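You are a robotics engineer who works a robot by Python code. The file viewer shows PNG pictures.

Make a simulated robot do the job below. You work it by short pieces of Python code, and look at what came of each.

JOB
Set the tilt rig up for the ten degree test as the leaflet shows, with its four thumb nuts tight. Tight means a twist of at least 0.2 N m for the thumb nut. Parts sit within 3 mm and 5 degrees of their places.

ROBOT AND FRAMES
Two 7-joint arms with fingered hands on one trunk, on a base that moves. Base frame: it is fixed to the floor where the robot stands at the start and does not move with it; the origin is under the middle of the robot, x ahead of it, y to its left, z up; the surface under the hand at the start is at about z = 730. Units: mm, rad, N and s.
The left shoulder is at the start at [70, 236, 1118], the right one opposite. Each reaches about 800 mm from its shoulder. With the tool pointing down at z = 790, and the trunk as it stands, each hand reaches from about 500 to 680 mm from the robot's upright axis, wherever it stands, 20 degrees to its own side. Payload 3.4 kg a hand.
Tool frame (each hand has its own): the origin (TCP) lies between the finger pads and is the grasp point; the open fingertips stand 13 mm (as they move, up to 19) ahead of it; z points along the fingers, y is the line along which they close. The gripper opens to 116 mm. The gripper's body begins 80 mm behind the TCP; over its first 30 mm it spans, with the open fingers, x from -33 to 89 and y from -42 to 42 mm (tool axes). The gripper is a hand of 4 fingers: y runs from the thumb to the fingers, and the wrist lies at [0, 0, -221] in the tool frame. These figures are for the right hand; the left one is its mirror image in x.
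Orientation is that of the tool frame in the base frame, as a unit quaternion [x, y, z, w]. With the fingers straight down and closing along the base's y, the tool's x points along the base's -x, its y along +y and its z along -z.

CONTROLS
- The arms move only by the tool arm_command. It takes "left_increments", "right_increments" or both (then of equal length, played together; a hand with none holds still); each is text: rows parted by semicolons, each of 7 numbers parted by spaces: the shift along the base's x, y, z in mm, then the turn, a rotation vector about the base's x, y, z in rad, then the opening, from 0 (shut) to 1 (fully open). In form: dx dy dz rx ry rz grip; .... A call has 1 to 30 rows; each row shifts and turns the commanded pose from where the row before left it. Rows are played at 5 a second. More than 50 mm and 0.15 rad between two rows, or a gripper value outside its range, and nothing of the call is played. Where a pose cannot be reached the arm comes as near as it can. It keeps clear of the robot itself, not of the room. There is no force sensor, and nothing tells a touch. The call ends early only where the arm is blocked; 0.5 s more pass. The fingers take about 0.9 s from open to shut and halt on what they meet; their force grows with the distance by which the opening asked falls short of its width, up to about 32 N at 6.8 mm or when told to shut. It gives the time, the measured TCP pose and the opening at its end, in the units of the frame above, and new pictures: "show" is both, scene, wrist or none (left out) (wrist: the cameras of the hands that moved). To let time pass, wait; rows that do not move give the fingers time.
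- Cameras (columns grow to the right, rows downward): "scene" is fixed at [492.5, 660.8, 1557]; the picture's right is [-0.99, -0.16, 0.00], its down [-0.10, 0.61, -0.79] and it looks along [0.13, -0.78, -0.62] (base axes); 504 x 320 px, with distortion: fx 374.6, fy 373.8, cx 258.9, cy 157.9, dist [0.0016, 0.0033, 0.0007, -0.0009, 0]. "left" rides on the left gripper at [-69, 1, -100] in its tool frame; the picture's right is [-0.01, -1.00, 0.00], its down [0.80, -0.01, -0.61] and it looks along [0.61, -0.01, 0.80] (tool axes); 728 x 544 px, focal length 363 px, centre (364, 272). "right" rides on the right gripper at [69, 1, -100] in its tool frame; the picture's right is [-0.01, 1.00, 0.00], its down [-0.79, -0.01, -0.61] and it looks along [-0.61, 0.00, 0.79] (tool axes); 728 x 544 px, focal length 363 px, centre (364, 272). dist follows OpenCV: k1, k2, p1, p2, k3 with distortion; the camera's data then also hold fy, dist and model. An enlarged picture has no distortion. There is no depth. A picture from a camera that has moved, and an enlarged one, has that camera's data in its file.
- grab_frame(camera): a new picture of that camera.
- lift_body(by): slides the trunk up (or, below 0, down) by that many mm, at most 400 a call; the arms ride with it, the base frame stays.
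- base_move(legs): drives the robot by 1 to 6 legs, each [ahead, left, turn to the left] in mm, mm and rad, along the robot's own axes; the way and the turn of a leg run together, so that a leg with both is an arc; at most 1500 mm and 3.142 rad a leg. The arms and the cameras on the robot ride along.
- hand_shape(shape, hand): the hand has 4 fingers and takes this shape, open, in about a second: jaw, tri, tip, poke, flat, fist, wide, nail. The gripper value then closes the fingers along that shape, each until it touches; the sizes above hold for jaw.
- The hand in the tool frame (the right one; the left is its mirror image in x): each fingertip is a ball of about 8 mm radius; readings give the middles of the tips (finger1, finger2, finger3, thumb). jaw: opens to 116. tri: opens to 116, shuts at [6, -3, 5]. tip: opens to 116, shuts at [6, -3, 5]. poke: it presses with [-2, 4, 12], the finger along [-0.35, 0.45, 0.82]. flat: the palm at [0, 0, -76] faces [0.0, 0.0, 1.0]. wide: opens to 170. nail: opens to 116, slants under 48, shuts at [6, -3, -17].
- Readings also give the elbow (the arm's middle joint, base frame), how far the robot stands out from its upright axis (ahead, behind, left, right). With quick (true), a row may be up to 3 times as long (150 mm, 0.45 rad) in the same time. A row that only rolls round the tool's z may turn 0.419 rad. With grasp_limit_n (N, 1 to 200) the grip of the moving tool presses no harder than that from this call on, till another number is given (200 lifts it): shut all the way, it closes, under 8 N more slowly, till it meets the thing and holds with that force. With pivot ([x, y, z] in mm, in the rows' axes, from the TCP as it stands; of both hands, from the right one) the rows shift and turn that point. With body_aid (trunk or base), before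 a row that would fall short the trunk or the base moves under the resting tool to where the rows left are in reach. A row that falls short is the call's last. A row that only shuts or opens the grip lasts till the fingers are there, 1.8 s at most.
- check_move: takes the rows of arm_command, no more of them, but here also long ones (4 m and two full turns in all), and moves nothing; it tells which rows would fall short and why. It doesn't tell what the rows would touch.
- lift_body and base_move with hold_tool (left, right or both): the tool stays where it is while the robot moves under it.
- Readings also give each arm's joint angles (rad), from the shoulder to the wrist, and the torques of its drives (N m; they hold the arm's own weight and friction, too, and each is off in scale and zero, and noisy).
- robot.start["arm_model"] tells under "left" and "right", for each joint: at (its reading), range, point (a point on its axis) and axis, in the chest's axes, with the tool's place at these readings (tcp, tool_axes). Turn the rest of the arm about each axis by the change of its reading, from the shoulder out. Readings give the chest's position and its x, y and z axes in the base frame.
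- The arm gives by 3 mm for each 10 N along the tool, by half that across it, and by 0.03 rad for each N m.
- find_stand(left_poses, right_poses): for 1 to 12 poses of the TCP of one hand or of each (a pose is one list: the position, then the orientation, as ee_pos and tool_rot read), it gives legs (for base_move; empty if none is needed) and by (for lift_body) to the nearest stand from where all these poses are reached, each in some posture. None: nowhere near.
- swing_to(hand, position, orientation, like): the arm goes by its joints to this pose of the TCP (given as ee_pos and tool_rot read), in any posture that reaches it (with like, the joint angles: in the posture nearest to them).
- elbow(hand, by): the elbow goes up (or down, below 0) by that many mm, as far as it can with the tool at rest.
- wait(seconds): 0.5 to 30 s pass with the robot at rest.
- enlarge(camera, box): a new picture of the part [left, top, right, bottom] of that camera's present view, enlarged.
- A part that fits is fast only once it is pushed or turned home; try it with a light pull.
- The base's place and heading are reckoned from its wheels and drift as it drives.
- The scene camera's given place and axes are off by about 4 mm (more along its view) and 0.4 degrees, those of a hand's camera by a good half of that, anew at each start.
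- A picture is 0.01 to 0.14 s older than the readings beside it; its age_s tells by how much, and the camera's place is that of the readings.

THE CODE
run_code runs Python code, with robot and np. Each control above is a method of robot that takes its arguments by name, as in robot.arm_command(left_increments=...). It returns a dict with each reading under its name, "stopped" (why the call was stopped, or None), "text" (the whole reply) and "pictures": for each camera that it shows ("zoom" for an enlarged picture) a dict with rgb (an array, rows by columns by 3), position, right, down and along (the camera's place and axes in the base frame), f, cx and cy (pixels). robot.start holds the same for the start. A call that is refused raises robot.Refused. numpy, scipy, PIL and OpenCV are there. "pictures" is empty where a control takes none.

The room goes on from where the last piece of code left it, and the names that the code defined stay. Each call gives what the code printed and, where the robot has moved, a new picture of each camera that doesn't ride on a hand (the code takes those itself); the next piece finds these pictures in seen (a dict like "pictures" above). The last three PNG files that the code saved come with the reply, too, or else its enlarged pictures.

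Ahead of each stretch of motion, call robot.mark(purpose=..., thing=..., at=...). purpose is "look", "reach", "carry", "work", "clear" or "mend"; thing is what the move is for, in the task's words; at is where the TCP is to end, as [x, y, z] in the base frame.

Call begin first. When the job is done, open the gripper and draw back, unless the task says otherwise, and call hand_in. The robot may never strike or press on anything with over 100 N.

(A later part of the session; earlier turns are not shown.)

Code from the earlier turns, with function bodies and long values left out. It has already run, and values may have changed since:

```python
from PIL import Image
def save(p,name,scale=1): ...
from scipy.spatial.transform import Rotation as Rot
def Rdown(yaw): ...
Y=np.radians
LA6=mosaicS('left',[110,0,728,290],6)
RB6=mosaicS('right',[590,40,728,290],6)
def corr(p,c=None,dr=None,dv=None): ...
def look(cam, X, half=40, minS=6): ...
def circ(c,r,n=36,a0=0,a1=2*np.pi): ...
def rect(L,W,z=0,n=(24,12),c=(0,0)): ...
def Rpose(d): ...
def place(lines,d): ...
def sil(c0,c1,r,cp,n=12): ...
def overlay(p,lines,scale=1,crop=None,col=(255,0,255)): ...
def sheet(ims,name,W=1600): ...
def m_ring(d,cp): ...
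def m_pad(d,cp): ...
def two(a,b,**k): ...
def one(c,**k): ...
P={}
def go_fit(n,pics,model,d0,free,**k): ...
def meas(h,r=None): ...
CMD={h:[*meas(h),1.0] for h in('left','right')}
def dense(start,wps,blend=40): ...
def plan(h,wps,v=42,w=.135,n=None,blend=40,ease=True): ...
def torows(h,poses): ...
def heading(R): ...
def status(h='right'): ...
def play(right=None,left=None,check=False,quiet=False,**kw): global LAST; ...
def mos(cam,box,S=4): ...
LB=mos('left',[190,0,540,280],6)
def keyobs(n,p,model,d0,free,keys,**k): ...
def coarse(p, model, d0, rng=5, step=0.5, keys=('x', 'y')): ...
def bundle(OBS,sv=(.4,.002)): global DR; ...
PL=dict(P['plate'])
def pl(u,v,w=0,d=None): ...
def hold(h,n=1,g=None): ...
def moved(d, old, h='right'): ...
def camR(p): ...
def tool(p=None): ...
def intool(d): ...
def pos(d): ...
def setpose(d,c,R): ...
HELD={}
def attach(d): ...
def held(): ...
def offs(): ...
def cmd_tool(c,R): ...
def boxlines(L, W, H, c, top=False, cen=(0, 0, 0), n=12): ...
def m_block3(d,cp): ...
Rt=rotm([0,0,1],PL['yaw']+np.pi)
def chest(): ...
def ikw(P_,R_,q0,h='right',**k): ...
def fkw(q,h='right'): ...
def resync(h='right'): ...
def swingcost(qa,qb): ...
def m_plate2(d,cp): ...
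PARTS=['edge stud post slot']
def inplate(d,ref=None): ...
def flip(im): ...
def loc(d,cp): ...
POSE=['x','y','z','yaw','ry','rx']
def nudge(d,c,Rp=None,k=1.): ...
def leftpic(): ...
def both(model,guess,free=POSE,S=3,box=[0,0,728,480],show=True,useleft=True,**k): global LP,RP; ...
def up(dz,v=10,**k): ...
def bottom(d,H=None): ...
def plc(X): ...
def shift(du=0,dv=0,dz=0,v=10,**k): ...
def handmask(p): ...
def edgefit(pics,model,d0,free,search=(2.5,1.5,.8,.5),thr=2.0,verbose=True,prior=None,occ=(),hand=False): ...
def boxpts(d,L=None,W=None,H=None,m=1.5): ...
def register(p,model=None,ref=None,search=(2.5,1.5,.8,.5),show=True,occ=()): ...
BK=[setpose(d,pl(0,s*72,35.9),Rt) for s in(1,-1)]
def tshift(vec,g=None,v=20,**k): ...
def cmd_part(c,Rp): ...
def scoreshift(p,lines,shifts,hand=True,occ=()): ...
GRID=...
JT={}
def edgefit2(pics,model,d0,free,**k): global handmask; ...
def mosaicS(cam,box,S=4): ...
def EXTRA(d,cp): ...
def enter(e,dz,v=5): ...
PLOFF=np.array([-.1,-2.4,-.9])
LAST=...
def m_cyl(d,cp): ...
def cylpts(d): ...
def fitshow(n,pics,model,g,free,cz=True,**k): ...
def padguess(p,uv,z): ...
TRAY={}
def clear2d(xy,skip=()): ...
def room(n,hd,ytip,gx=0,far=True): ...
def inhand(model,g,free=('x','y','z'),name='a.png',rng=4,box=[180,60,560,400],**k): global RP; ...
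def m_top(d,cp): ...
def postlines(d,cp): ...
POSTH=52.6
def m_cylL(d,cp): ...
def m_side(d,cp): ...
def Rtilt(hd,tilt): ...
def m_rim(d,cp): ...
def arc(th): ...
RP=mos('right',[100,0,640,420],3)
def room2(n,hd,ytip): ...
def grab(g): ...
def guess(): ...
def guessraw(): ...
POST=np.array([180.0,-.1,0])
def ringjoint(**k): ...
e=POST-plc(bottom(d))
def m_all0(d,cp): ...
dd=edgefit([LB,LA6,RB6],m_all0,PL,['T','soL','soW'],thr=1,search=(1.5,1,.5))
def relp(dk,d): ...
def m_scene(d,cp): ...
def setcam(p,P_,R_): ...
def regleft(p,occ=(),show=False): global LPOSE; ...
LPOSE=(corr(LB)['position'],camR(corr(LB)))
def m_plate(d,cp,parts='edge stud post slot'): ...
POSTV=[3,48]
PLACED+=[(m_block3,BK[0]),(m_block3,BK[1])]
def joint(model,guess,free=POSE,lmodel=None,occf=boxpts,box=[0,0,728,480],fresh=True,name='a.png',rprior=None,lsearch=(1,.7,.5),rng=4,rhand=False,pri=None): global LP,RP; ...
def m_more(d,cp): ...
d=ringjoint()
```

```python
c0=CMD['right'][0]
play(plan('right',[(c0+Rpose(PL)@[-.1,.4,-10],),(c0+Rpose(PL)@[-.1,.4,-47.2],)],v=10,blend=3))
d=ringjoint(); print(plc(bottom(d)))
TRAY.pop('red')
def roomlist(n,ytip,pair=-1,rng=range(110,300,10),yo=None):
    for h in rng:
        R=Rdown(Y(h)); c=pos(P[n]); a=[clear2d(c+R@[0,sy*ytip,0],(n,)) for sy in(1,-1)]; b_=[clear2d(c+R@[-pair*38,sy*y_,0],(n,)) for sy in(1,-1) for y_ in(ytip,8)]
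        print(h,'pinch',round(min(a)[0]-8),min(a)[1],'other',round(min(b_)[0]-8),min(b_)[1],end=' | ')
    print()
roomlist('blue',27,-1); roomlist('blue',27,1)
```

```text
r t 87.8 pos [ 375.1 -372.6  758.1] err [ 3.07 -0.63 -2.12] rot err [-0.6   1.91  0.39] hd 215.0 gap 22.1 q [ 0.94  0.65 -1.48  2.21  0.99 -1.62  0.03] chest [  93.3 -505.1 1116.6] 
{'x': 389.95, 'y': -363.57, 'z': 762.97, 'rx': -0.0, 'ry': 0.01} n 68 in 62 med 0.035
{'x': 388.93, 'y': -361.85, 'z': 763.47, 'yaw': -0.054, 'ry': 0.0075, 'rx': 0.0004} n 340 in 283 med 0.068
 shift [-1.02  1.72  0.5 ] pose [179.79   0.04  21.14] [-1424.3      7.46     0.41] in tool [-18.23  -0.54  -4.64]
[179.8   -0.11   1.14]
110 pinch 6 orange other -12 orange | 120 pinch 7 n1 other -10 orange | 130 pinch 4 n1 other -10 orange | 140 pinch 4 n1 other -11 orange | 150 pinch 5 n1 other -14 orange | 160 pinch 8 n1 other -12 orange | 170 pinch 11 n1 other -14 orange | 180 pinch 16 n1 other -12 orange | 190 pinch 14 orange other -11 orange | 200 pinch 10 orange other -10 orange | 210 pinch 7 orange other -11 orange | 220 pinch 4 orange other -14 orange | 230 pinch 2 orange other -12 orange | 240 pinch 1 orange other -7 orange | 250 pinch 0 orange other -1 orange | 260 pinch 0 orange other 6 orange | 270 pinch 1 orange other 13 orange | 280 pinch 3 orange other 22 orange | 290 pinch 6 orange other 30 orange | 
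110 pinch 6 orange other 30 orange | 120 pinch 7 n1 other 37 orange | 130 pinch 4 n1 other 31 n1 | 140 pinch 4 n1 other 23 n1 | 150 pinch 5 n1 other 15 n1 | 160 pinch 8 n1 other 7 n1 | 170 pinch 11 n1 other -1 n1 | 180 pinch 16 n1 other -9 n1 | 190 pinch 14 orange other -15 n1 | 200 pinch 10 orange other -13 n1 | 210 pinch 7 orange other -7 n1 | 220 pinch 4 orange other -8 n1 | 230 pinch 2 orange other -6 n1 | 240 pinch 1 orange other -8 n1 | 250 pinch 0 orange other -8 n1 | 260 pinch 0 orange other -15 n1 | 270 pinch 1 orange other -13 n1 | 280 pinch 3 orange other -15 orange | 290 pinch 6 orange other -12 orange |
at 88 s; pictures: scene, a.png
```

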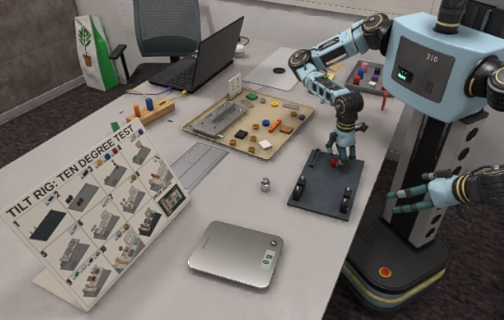

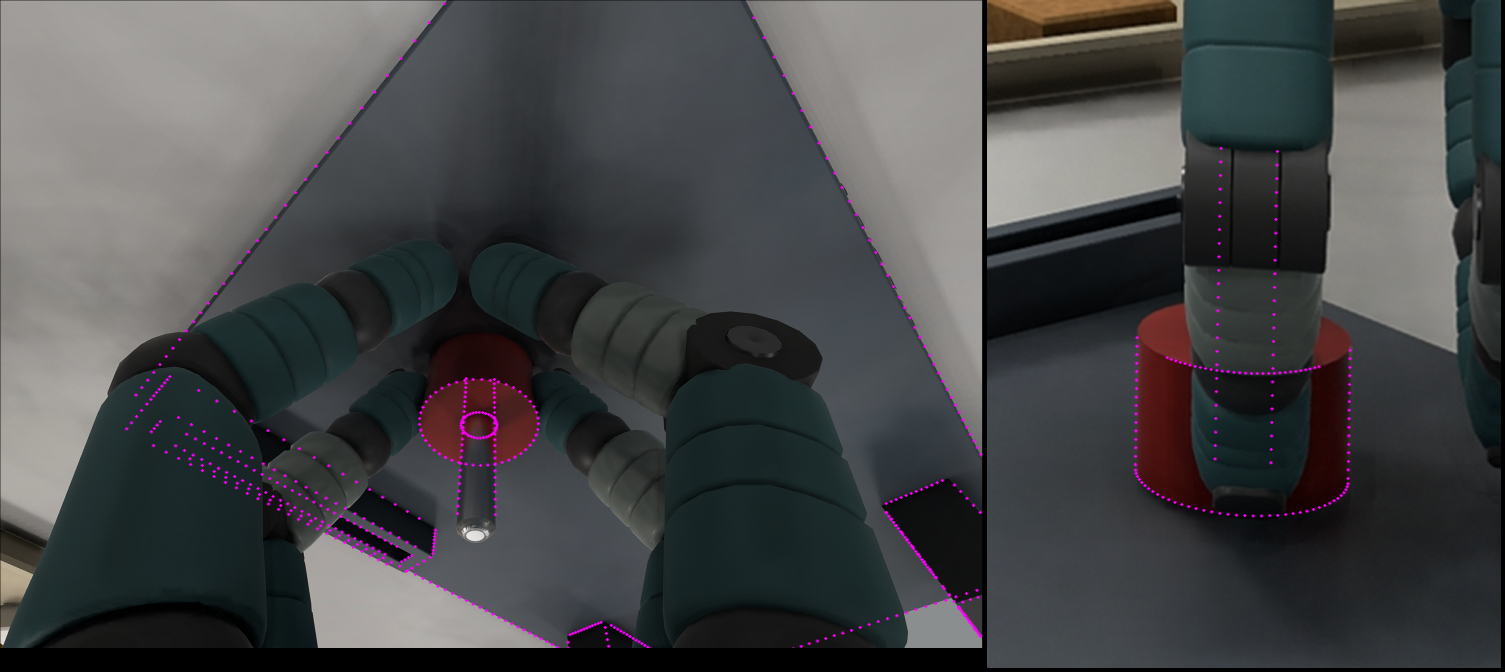

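```python
def release(g,thing,dz=.8):
    robot.mark(purpose='clear',thing=thing,at=list(map(float,CMD['right'][0]+[0,0,60])))
    play([[CMD['right'][0]-[0,0,dz],CMD['right'][1],CMD['right'][2]]]+[[CMD['right'][0]-[0,0,dz],CMD['right'][1],g]]*2,quiet=True) if dz else play(hold('right',1,g),quiet=True)
def run(wps,**k):
    pp=plan('right',wps,**k)
    if not play(pp,check=True): raise RuntimeError('out of reach')
    return play(pp)
release(.35,'red spacer ring')
g=P['blue']; g.update(x=664.8,y=-592.2,z=747.5,H=15,rx=0,ry=0); Rg=Rdown(Y(290)); c=np.r_[pos(g)[:2],748]+Rg@[19,0,0]
robot.mark(purpose='reach',thing='blue spacer ring',at=list(c))
c0=CMD['right'][0]
run([(c0+[0,0,75],),([540,-470,835],Rdown(Y(245))),(c+[0,0,60],Rg),(c+[0,0,22],)],blend=30)
g=inhand(m_cyl,g,box=[150,60,600,430])
```

```text
15 rows: every row is in reach
right 
r t 92.6 pos [ 671.5 -613.   768.1] err [ 0.2  -2.95 -1.9 ] rot err [ 1.64 -1.15 -3.65] hd 289.8 gap 39.8 q [ 0.89  1.54 -1.28  1.83  1.45 -1.2  -2.49] chest [  93.8 -506.4 1118.8] 
{'x': 666.22, 'y': -592.11, 'z': 747.4} n 112 in 109 med 0.024
in tool [-20.72  -0.97  20.53] tips [[19.0, 28.4, 3.8], [-18.8, 28.3, 4.8], [-19.3, -28.3, 5.2], [19.6, -28.4, 4.8]]
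at 93 s; pictures: scene, a.png
```

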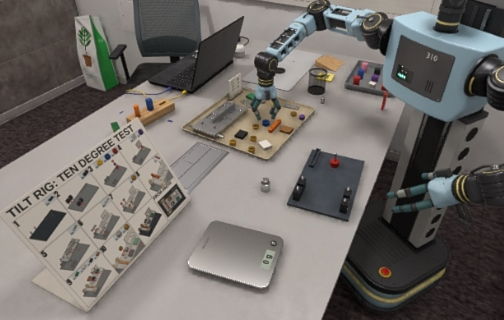

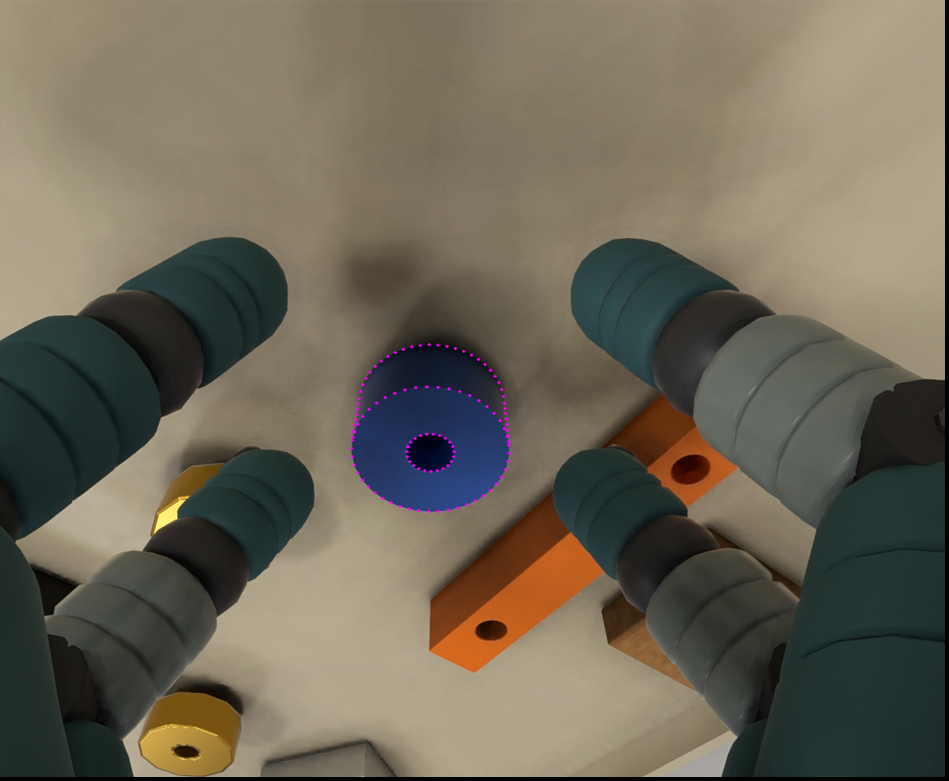

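```python
def pinch(steps=(.30,.26,.22,.18,.14),n=10): play(sum([hold('right',1,x) for x in steps],[]),grasp_limit_n=n)
t=intool(g); tshift([t[0]+19,t[1],t[2]-.3],v=10,quiet=True)
pinch()
g=inhand(m_top,g,box=[150,60,600,430])
ok=abs(intool(g)[0]+19)<3 and LAST['right_finger_gap']>19
if ok:
    robot.mark(purpose='carry',thing='blue spacer ring',at=list(pl(180,0,35)))
    play(plan('right',[(CMD['right'][0]+[0,0,30],)],v=10))
    g=inhand(m_top,dict(g,z=g['z']+30),free=('x','y','z','rx','ry'),box=[150,60,600,430],name='b.png')
```

```text
r t 97.0 pos [ 670.  -610.8  748.8] err [-1.62 -2.7  -0.97] rot err [-0.49  2.79 -0.87] hd 290.0 gap 20.2 q [ 0.86  1.51 -1.3   1.8   1.42 -1.16 -2.48] chest [  93.8 -506.4 1118.8] 
{'x': 665.82, 'y': -592.66, 'z': 747.9} n 58 in 58 med 0.022
in tool [-18.19   0.19   0.96] tips [[18.4, 6.7, -0.3], [-19.1, 18.5, 4.1], [-18.8, -19.3, 3.6], [19.6, -9.4, 0.6]]
r t 98.5 pos [ 670.8 -608.5  778.4] err [-0.82 -0.4  -1.37] rot err [-0.49  2.79 -0.87] hd 290.0 gap 20.1 q [ 0.9   1.55 -1.25  1.85  1.46 -1.23 -2.48] chest [  93.8 -506.5 1118.8] 
{'x': 665.42, 'y': -593.43, 'z': 778.25, 'rx': -0.0001, 'ry': 0.0015} n 57 in 57 med 0.021
in tool [-18.1    0.18   0.85] tips [[18.4, 6.7, -0.3], [-19.1, 18.5, 4.1], [-18.8, -19.3, 3.6], [19.6, -9.4, 0.6]]
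at 98 s; pictures: scene, a.png, b.png
```

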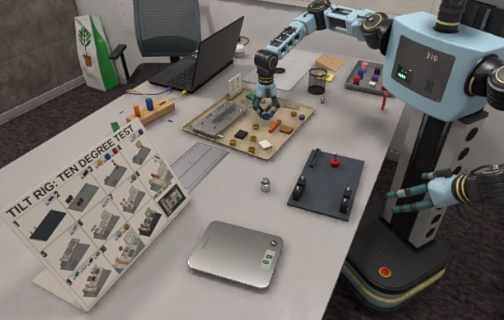

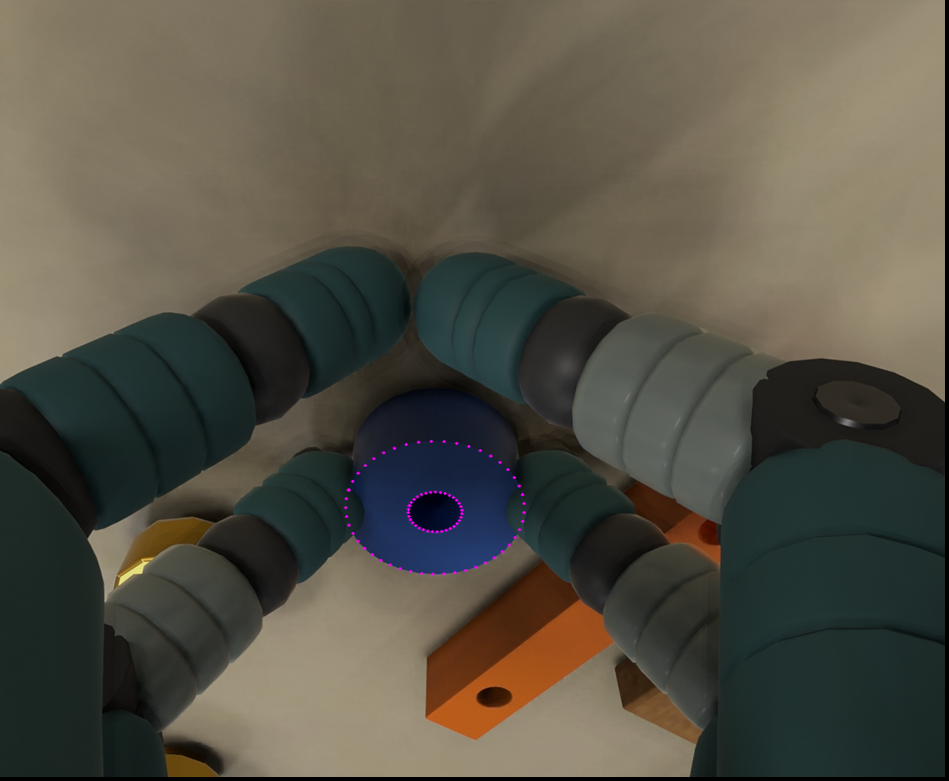

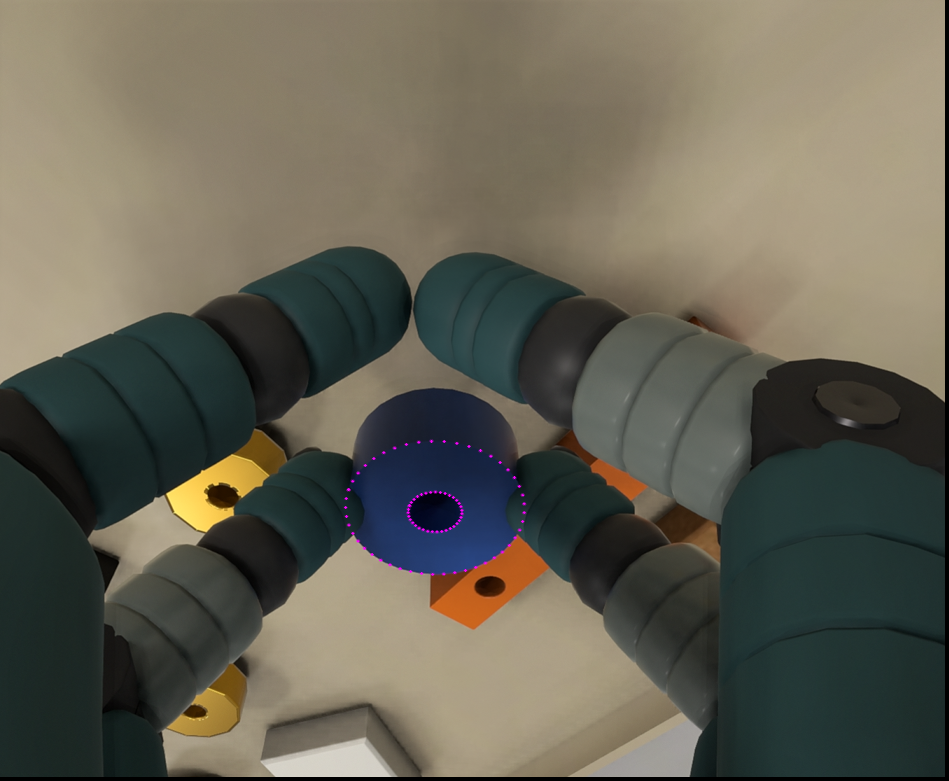

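```python
grab(g); POSTV[:]=[22,48]
RED=dict(P['red'],H=20); RED=setpose(RED,pl(180,0,20),np.eye(3))
Rg=Rdown(Y(215)); POFF=PLOFF+Rpose(PL)@[-1.6,-2.0,2.0]
c=pl(180,0,POSTH+15+3)+POFF-Rg@HELD['t']
c0=CMD['right'][0]
run([(c0+[-15,15,40],),([520,-490,838],Rdown(Y(240))),(c+[0,0,25],Rg),(c,Rg)],blend=35,v=35)
d=ringjoint(); print(plc(bottom(d)))
```

```text
15 rows: every row is in reach
right 
r t 101.9 pos [ 371.  -373.9  814.6] err [-1.39 -0.88 -0.29] rot err [-0.7  -4.41  0.39] hd 215.0 gap 20.1 q [ 1.03  0.64 -1.4   2.3   1.14 -1.73  0.09] chest [  94.2 -504.9 1118.2] 
{'x': 386.04, 'y': -364.22, 'z': 814.65, 'rx': -0.0011, 'ry': -0.0047} n 76 in 72 med 0.018
{'x': 385.88, 'y': -362.59, 'z': 814.46, 'yaw': -1.3121, 'ry': -0.0066, 'rx': 0.0} n 572 in 459 med 0.091
 shift [-0.17  1.63 -0.18] pose [181.12  -2.81  72.13] [459.19  -6.55   0.03] in tool [-17.94   0.24   0.6 ]
[181.21  -2.76  57.13]
at 102 s; pictures: scene, a.png
```

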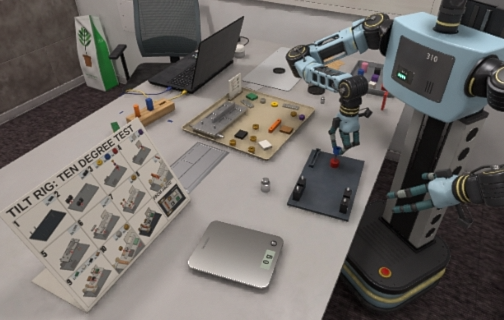

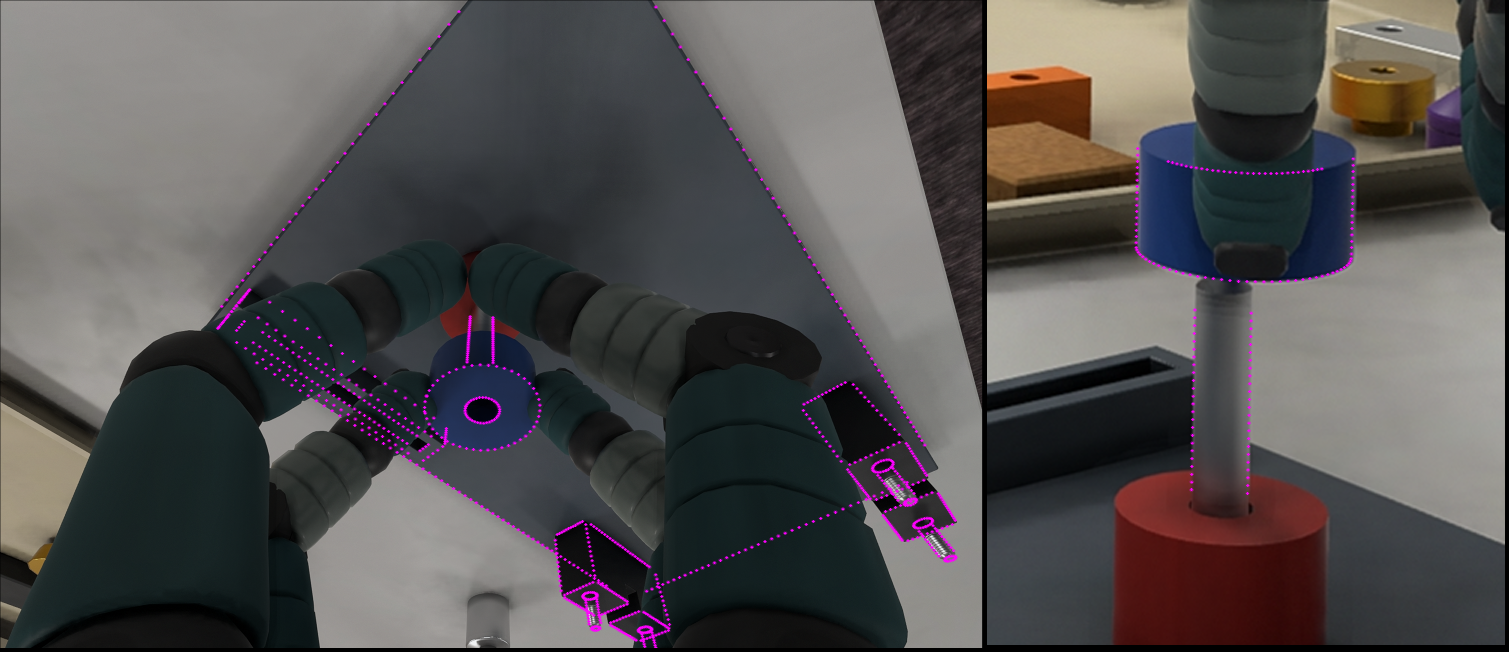

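```python
POST=np.array([179.8,0.0,0])
def align(d,target,top,fit,gap=1.2,tol=.55,tries=3,bot=bottom):
    for i in range(tries):
        b_=plc(bot(d)); e=np.array(target)-b_
        if np.hypot(e[0],e[1])<tol and b_[2]-top<3: return d,e,b_[2]-top
        shift(e[0],e[1],min(0,top+gap-b_[2]) if b_[2]-top>.6 else top+gap-b_[2],quiet=True); d=fit(); print('bottom',plc(bot(d)))
    b_=plc(bot(d)); return d,np.array(target)-b_,b_[2]-top
d,e,gp=align(d,POST,POSTH,ringjoint)
if np.hypot(*e[:2])<.7:
    shift(e[0],e[1],-gp-4,v=3); d=ringjoint(); print(plc(bottom(d)))
```

```text
{'x': 389.82, 'y': -363.87, 'z': 809.45, 'rx': -0.0032, 'ry': -0.0028} n 76 in 72 med 0.017
{'x': 389.44, 'y': -362.2, 'z': 810.14, 'yaw': -1.3112, 'ry': -0.0043, 'rx': -0.0} n 585 in 475 med 0.090
 shift [-0.38  1.67  0.69] pose [180.03   0.61  67.81] [460.04  -4.32  -0.05] in tool [-17.91   0.23   0.56]
bottom [180.09   0.63  52.81]
{'x': 389.01, 'y': -363.82, 'z': 812.77, 'rx': -0.0011, 'ry': -0.0039} n 76 in 72 med 0.017
{'x': 388.64, 'y': -361.45, 'z': 811.69, 'yaw': -1.3105, 'ry': -0.0039, 'rx': -0.0001} n 596 in 492 med 0.095
 shift [-0.37  2.37 -1.08] pose [179.45  -0.32  69.35] [460.8   -3.93  -0.07] in tool [-17.93   0.24   0.59]
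bottom [179.51  -0.3   54.35]
r t 104.7 pos [ 373.5 -373.5  804.4] err [-1.54 -1.37 -2.39] rot err [ 1.8  -5.72 -3.42] hd 214.8 gap 20.1 q [ 1.02  0.65 -1.41  2.28  1.11 -1.71  0.07] chest [  94.1 -504.7 1118.2] 
{'x': 388.95, 'y': -363.4, 'z': 804.8, 'rx': -0.0018, 'ry': -0.0036} n 76 in 72 med 0.018
{'x': 388.43, 'y': -361.95, 'z': 804.71, 'yaw': -1.3114, 'ry': -0.0042, 'rx': 0.0003} n 592 in 490 med 0.091
 shift [-0.52  1.45 -0.09] pose [179.98  -0.43  62.37] [459.92  -4.2    0.32] in tool [-17.91   0.22   0.57]
[180.04  -0.4   47.37]
at 105 s; pictures: scene, a.png
```

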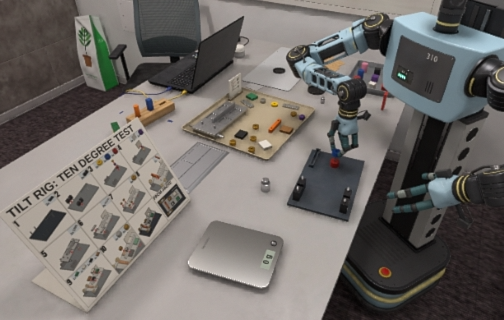

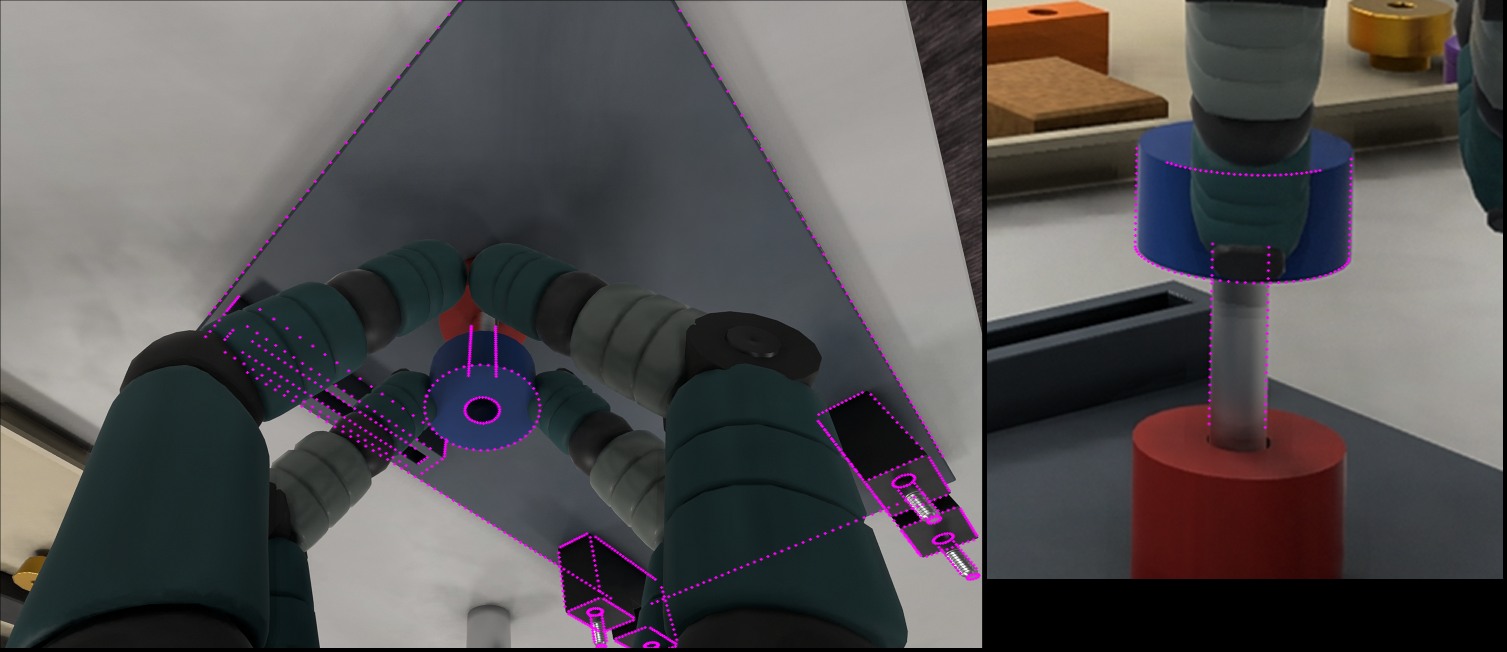

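```python
play(plan('right',[(CMD['right'][0]+Rpose(PL)@[-.1,.3,-26.2],)],v=10))
d=ringjoint(); print(plc(bottom(d)))
TRAY.pop('blue'); P['yel'].update(x=652.9,y=-750.6,z=742.7)
roomlist('yel',30,-1); roomlist('yel',30,1)
```

```text
r t 106.2 pos [ 375.9 -373.9  779. ] err [ 0.54 -1.81 -1.59] rot err [ 0.6  -1.91 -1.52] hd 214.9 gap 20.0 q [ 0.98  0.65 -1.46  2.24  1.04 -1.66  0.04] chest [  92.8 -505.5 1117.1] 
{'x': 389.76, 'y': -363.32, 'z': 778.88, 'rx': -0.0015, 'ry': -0.0049} n 67 in 54 med 0.056
{'x': 389.97, 'y': -361.51, 'z': 778.48, 'yaw': -1.3097, 'ry': -0.0052, 'rx': 0.0003} n 397 in 274 med 0.104
 shift [ 0.21  1.81 -0.4 ] pose [179.25   0.99  36.14] [461.59  -5.2    0.35] in tool [-17.77   0.69   0.88]
[179.32   1.03  21.15]
110 pinch 2 s2 other 9 s2 | 120 pinch 5 s2 other 1 s2 | 130 pinch 9 s2 other -7 s2 | 140 pinch 13 s2 other -16 s2 | 150 pinch 14 wall other -14 s2 | 160 pinch 14 wall other -10 s2 | 170 pinch 14 wall other -11 s2 | 180 pinch 15 wall other -8 s2 | 190 pinch 18 wall other -11 s2 | 200 pinch 21 wall other -9 s2 | 210 pinch 20 s2 other -10 s2 | 220 pinch 15 s2 other -19 s2 | 230 pinch 9 s2 other -11 s2 | 240 pinch 4 s2 other -4 s2 | 250 pinch -1 s2 other 3 s2 | 260 pinch -3 s2 other 1 wall | 270 pinch -2 s2 other -2 wall | 280 pinch -1 s2 other -4 wall | 290 pinch 2 s2 other -5 wall | 
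110 pinch 2 s2 other -5 wall | 120 pinch 5 s2 other -10 steel | 130 pinch 9 s2 other -9 steel | 140 pinch 13 s2 other -3 steel | 150 pinch 14 wall other -1 steel | 160 pinch 14 wall other 0 steel | 170 pinch 14 wall other -1 steel | 180 pinch 15 wall other -1 steel | 190 pinch 18 wall other -7 steel | 200 pinch 21 wall other -11 steel | 210 pinch 20 s2 other -7 steel | 220 pinch 15 s2 other 0 steel | 230 pinch 9 s2 other 8 steel | 240 pinch 4 s2 other 17 steel | 250 pinch -1 s2 other 25 steel | 260 pinch -3 s2 other 30 s2 | 270 pinch -2 s2 other 24 s2 | 280 pinch -1 s2 other 17 s2 | 290 pinch 2 s2 other 9 s2 |
at 106 s; pictures: scene, a.png
```

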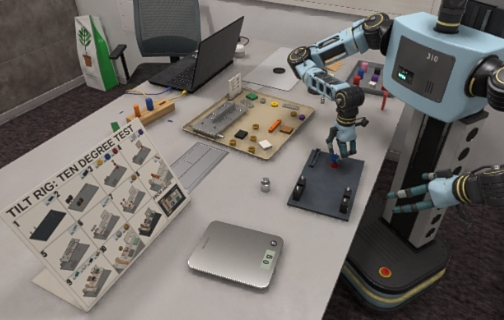

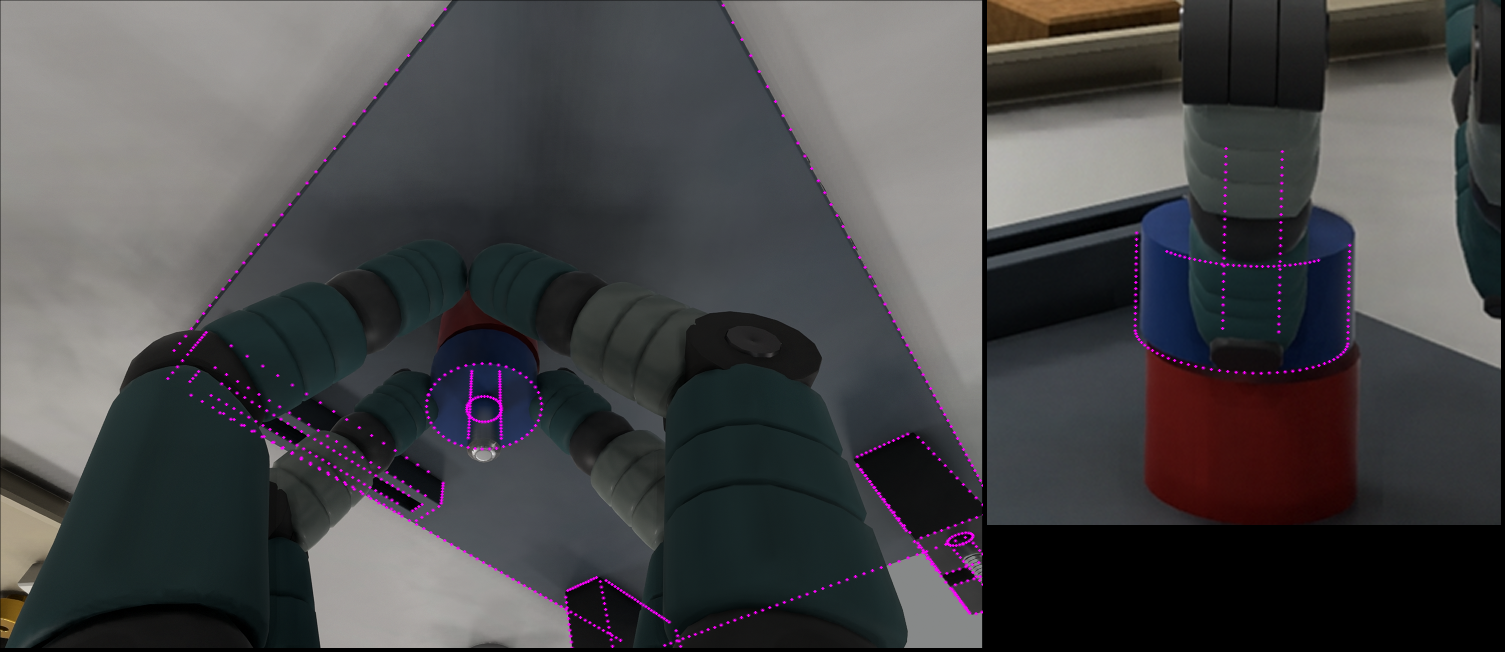

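```python
release(.35,'blue spacer ring')
g=P['yel']; g.update(H=10,rx=0,ry=0); Rg=Rdown(Y(231)); c=np.r_[pos(g)[:2],748]-Rg@[19,0,0]
robot.mark(purpose='reach',thing='yellow spacer ring',at=list(c))
c0=CMD['right'][0]
run([(c0+[0,0,55],),([560,-480,835],Rdown(Y(222)),.6),(c+[0,0,62],Rg,1.)],blend=30)
LAST=robot.hand_shape(shape='nail',hand='right'); CMD['right'][2]=1.
play(plan('right',[(c+[0,0,15],Rg,.37)],v=15))
g=inhand(m_cyl,g,box=[150,60,600,430])
lz=look('left',pos(g)+[0,0,20],40); Image.fromarray(lz['rgb'][::-1,::-1]).resize((1092,816)).save('c.png')
sz=look('scene',pos(g)+[0,0,20],40); save(sz,'b.png',2)
```

```text
15 rows: every row is in reach
right 
r t 111.6 pos [ 665.1 -737.1  806.5] err [ 0.24 -1.27 -3.5 ] rot err [-1.72  3.61 -1.28] hd 230.9 gap 116.3 q [ 0.93  1.9  -1.37  1.87  1.65 -1.12 -1.8 ] chest [  95.3 -506.3 1117.4] 
r t 114.1 pos [ 664.4 -736.7  760.8] err [-0.46 -0.87 -2.2 ] rot err [-1.72  3.61 -1.28] hd 230.9 gap 46.1 q [ 0.87  1.83 -1.44  1.81  1.61 -1.   -1.79] chest [  95.3 -506.3 1117.4] 
{'x': 654.52, 'y': -751.34, 'z': 742.34} n 112 in 109 med 0.039
in tool [17.6  -0.14 19.51] tips [[18.8, 28.4, -13.1], [-19.2, 28.5, -13.4], [-19.6, -27.6, -14.0], [19.1, -28.1, -15.1]]
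at 114 s; pictures: scene, a.png, c.png, b.png
```

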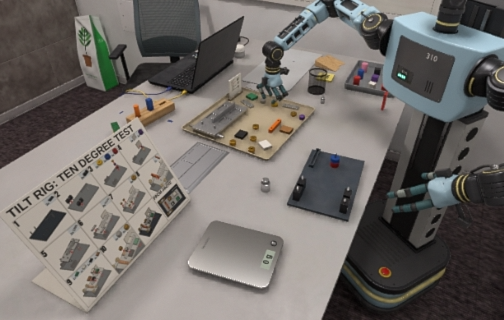

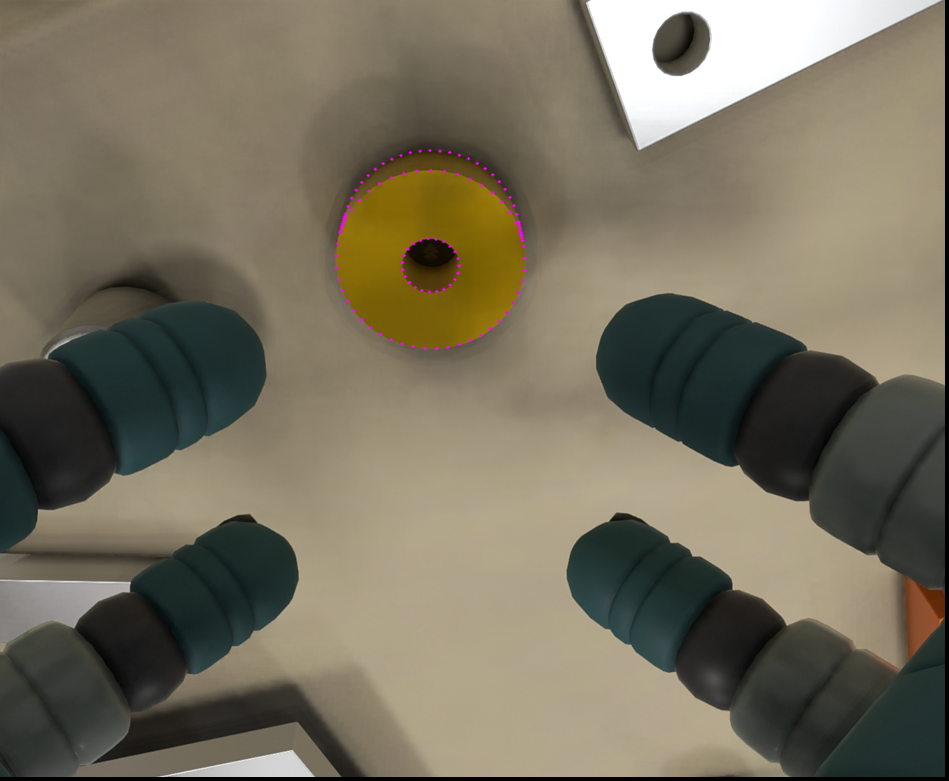

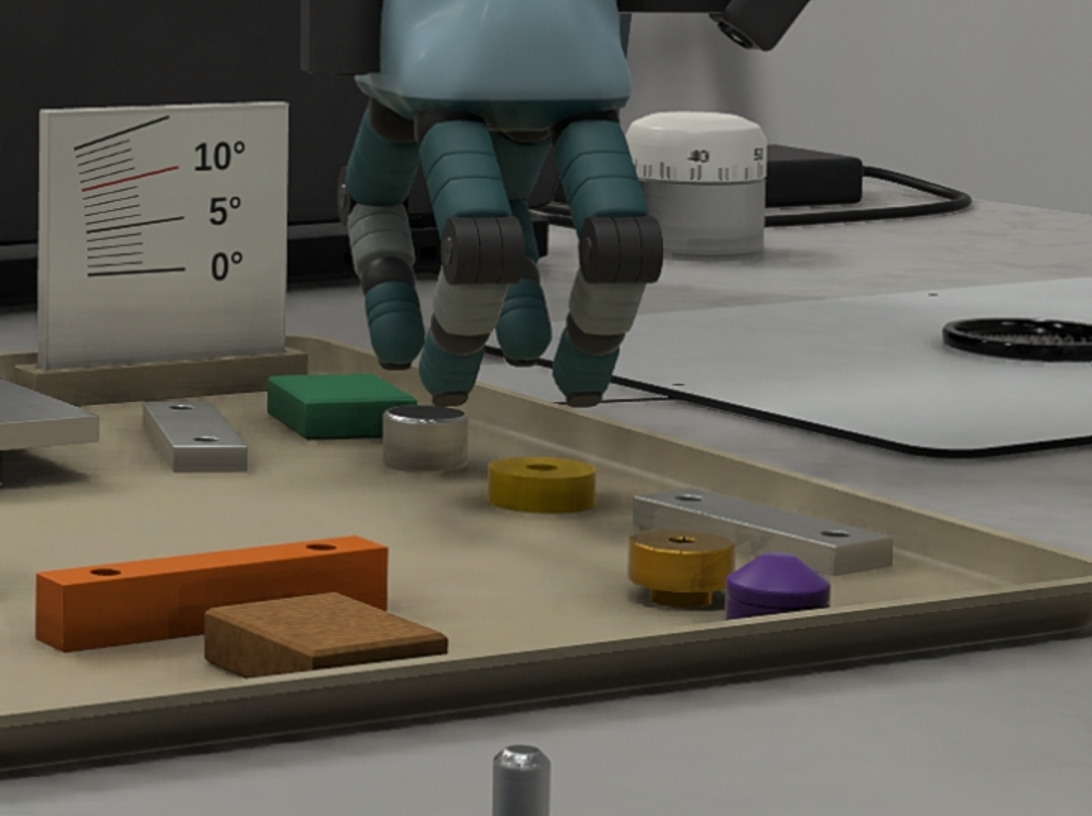

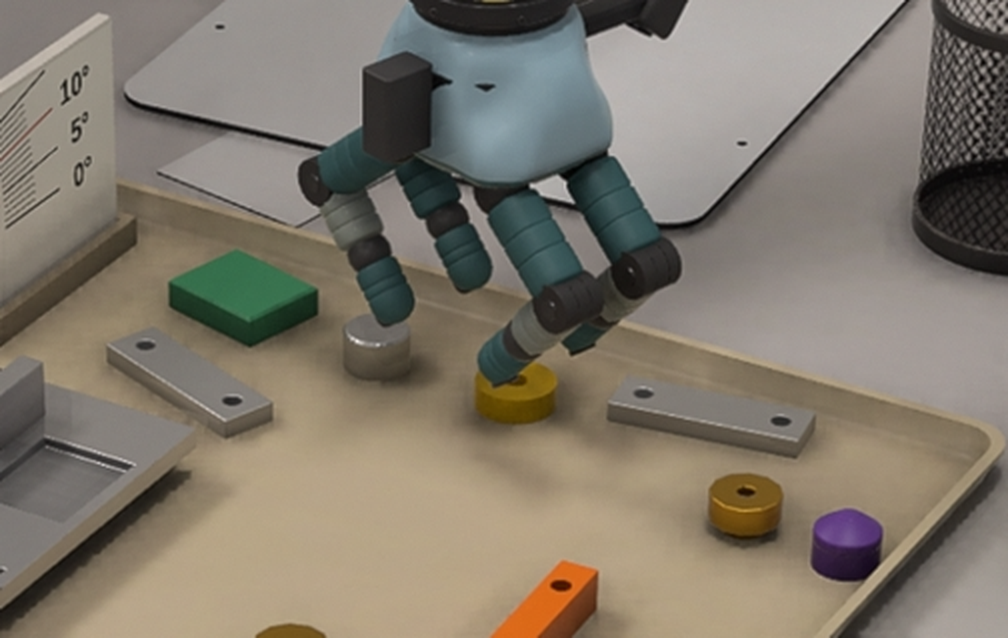

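```python
print('steel',intool(P['steel']),'s2',intool(P['s2']))
t=intool(g); tshift([t[0]-19,t[1],t[2]+14.0],v=10)
g=inhand(m_cyl,g,box=[150,60,600,430])
lz=look('left',pos(g)+[0,0,5],40); Image.fromarray(lz['rgb'][::-1,::-1]).resize((1092,816)).save('c.png')
sz=look('scene',pos(g)+[0,0,5],40); save(sz,'b.png',2)
```

```text
steel [ -2.49 -51.94  15.72] s2 [60.99 59.52 22.91]
r t 115.6 pos [ 663.8 -735.8  728.2] err [-2.05 -0.96 -1.29] rot err [-2.58  5.41 -1.28] hd 230.9 gap 43.9 q [ 0.84  1.75 -1.49  1.75  1.59 -0.92 -1.78] chest [  95.5 -506.2 1117.4] 
{'x': 652.13, 'y': -750.81, 'z': 742.62} n 112 in 109 med 0.032
in tool [ 18.88   0.5  -14.75] tips [[18.7, 27.4, -14.8], [-19.4, 27.3, -15.1], [-19.0, -26.6, -15.2], [19.3, -27.7, -14.3]]
at 116 s; pictures: scene, a.png, c.png, b.png
```

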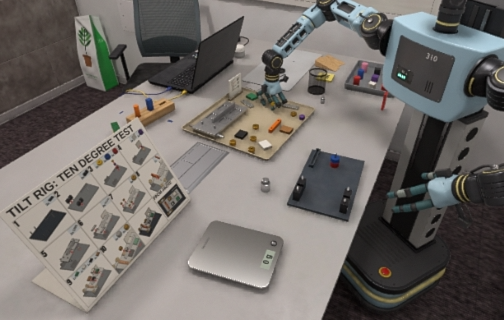

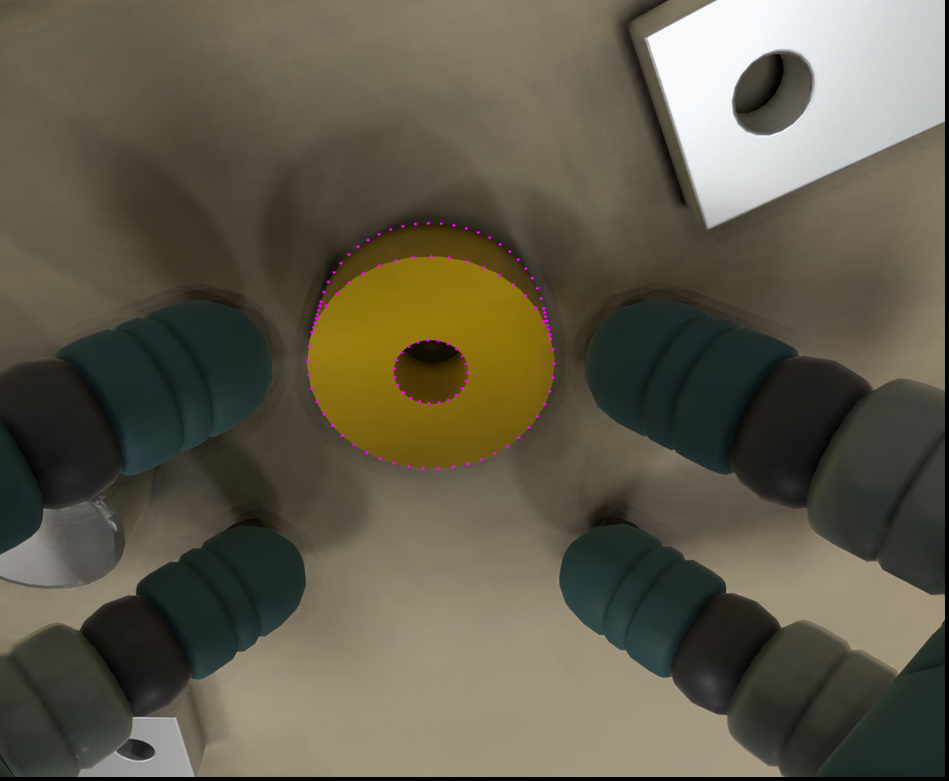

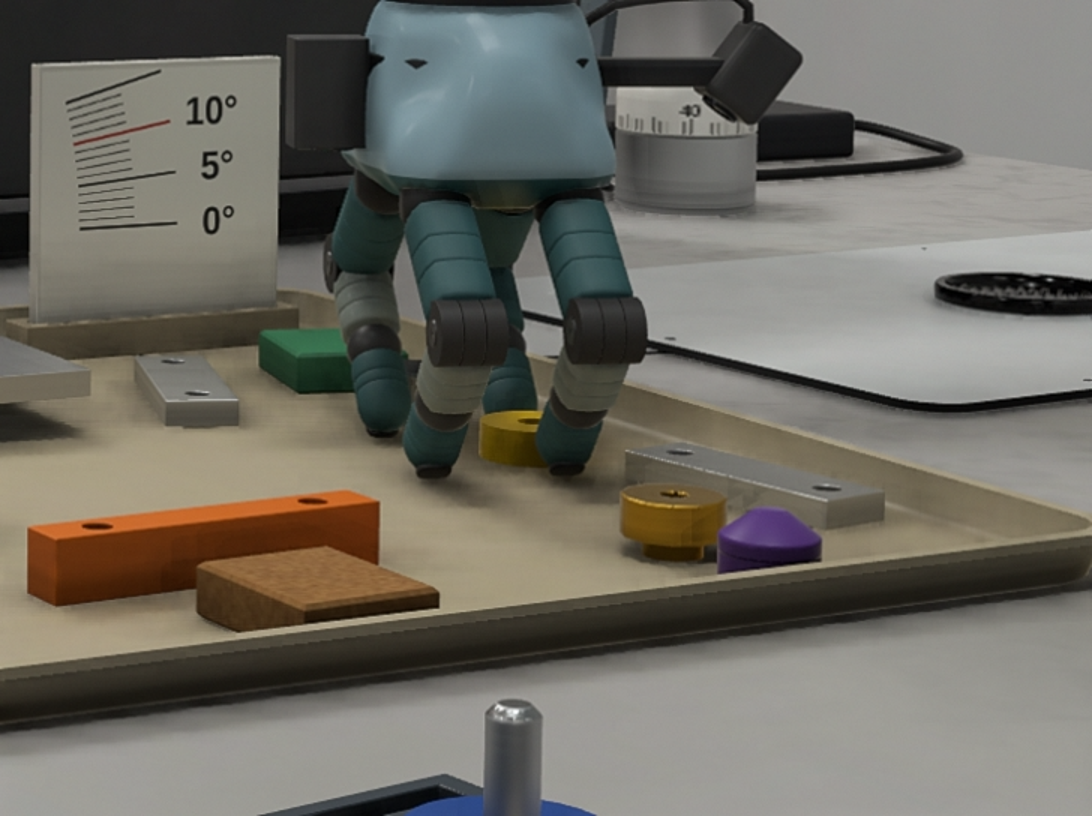

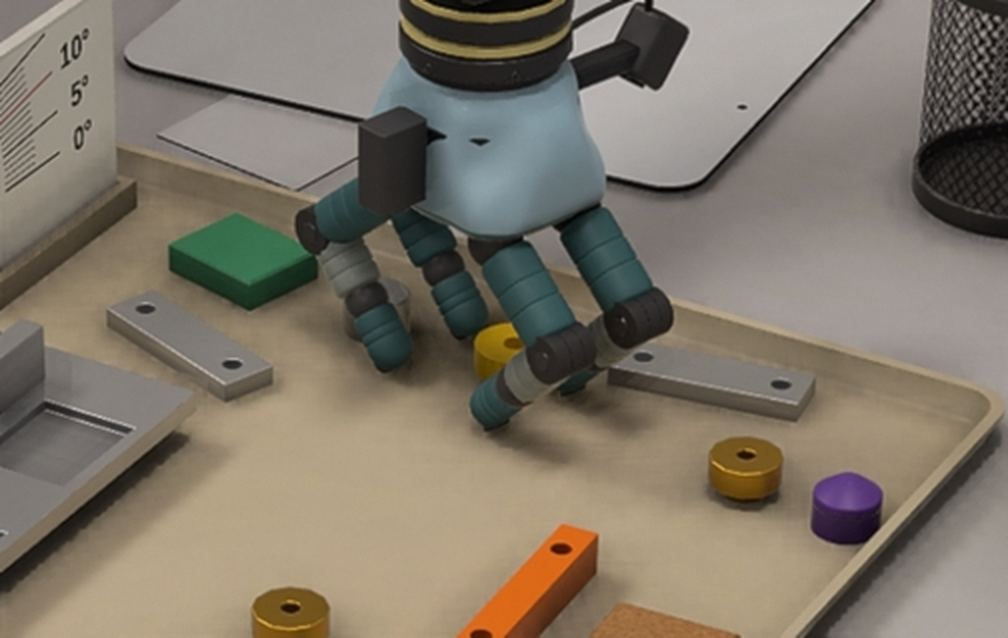

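```python
tshift([0,.4,1.5],v=5,quiet=True); print(LAST['right_fingertips'])
pinch((.31,.26,.22,.18,.14),6)
g=inhand(m_top,g,box=[150,60,600,430],free=('x','y','z','rx','ry'))
if abs(intool(g)[0]-19)<3:
    robot.mark(purpose='carry',thing='yellow spacer ring',at=list(pl(180,0,45)))
    play(plan('right',[(CMD['right'][0]+[0,0,24],)],v=8))
    g=inhand(m_top,dict(g,z=g['z']+24),free=('x','y','z','rx','ry'),box=[150,60,600,430],name='b.png')
lz=look('left',pos(g)+[0,0,5],40); Image.fromarray(lz['rgb'][::-1,::-1]).resize((1092,816)).save('c.png')
```

```text
[[18.7, 27.4, -14.8], [-19.4, 27.3, -15.1], [-19.0, -26.6, -15.2], [19.3, -27.7, -14.3]]
r t 117.9 pos [ 664.4 -734.9  725.8] err [-1.14 -0.31 -2.19] rot err [-1.72  3.61 -1.28] hd 230.9 gap 21.5 q [ 0.83  1.75 -1.49  1.75  1.59 -0.92 -1.78] chest [  95.3 -506.2 1117.4] 
{'x': 654.41, 'y': -751.4, 'z': 742.13, 'rx': -0.0056, 'ry': 0.0033} n 70 in 69 med 0.027
in tool [ 18.75   0.03 -16.48] tips [[19.1, 19.0, -17.9], [-18.0, 13.4, -20.0], [-19.0, -14.1, -20.2], [18.5, -19.3, -17.9]]
r t 119.4 pos [ 665.  -736.7  751.4] err [-0.54 -2.11 -0.59] rot err [-1.72  3.61 -1.28] hd 230.9 gap 15.4 q [ 0.85  1.8  -1.45  1.79  1.61 -0.98 -1.79] chest [  95.2 -506.3 1117.4] 
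{'x': 650.72, 'y': -756.76, 'z': 771.92, 'rx': -0.2462, 'ry': 0.0743} n 19 in 13 med 0.102
in tool [ 24.61  -0.65 -18.91] tips [[18.7, 16.6, -16.9], [-19.7, 16.0, -17.3], [-18.5, -16.2, -16.1], [18.5, -16.1, -16.7]]
at 119 s; pictures: scene, a.png, b.png, c.png
```

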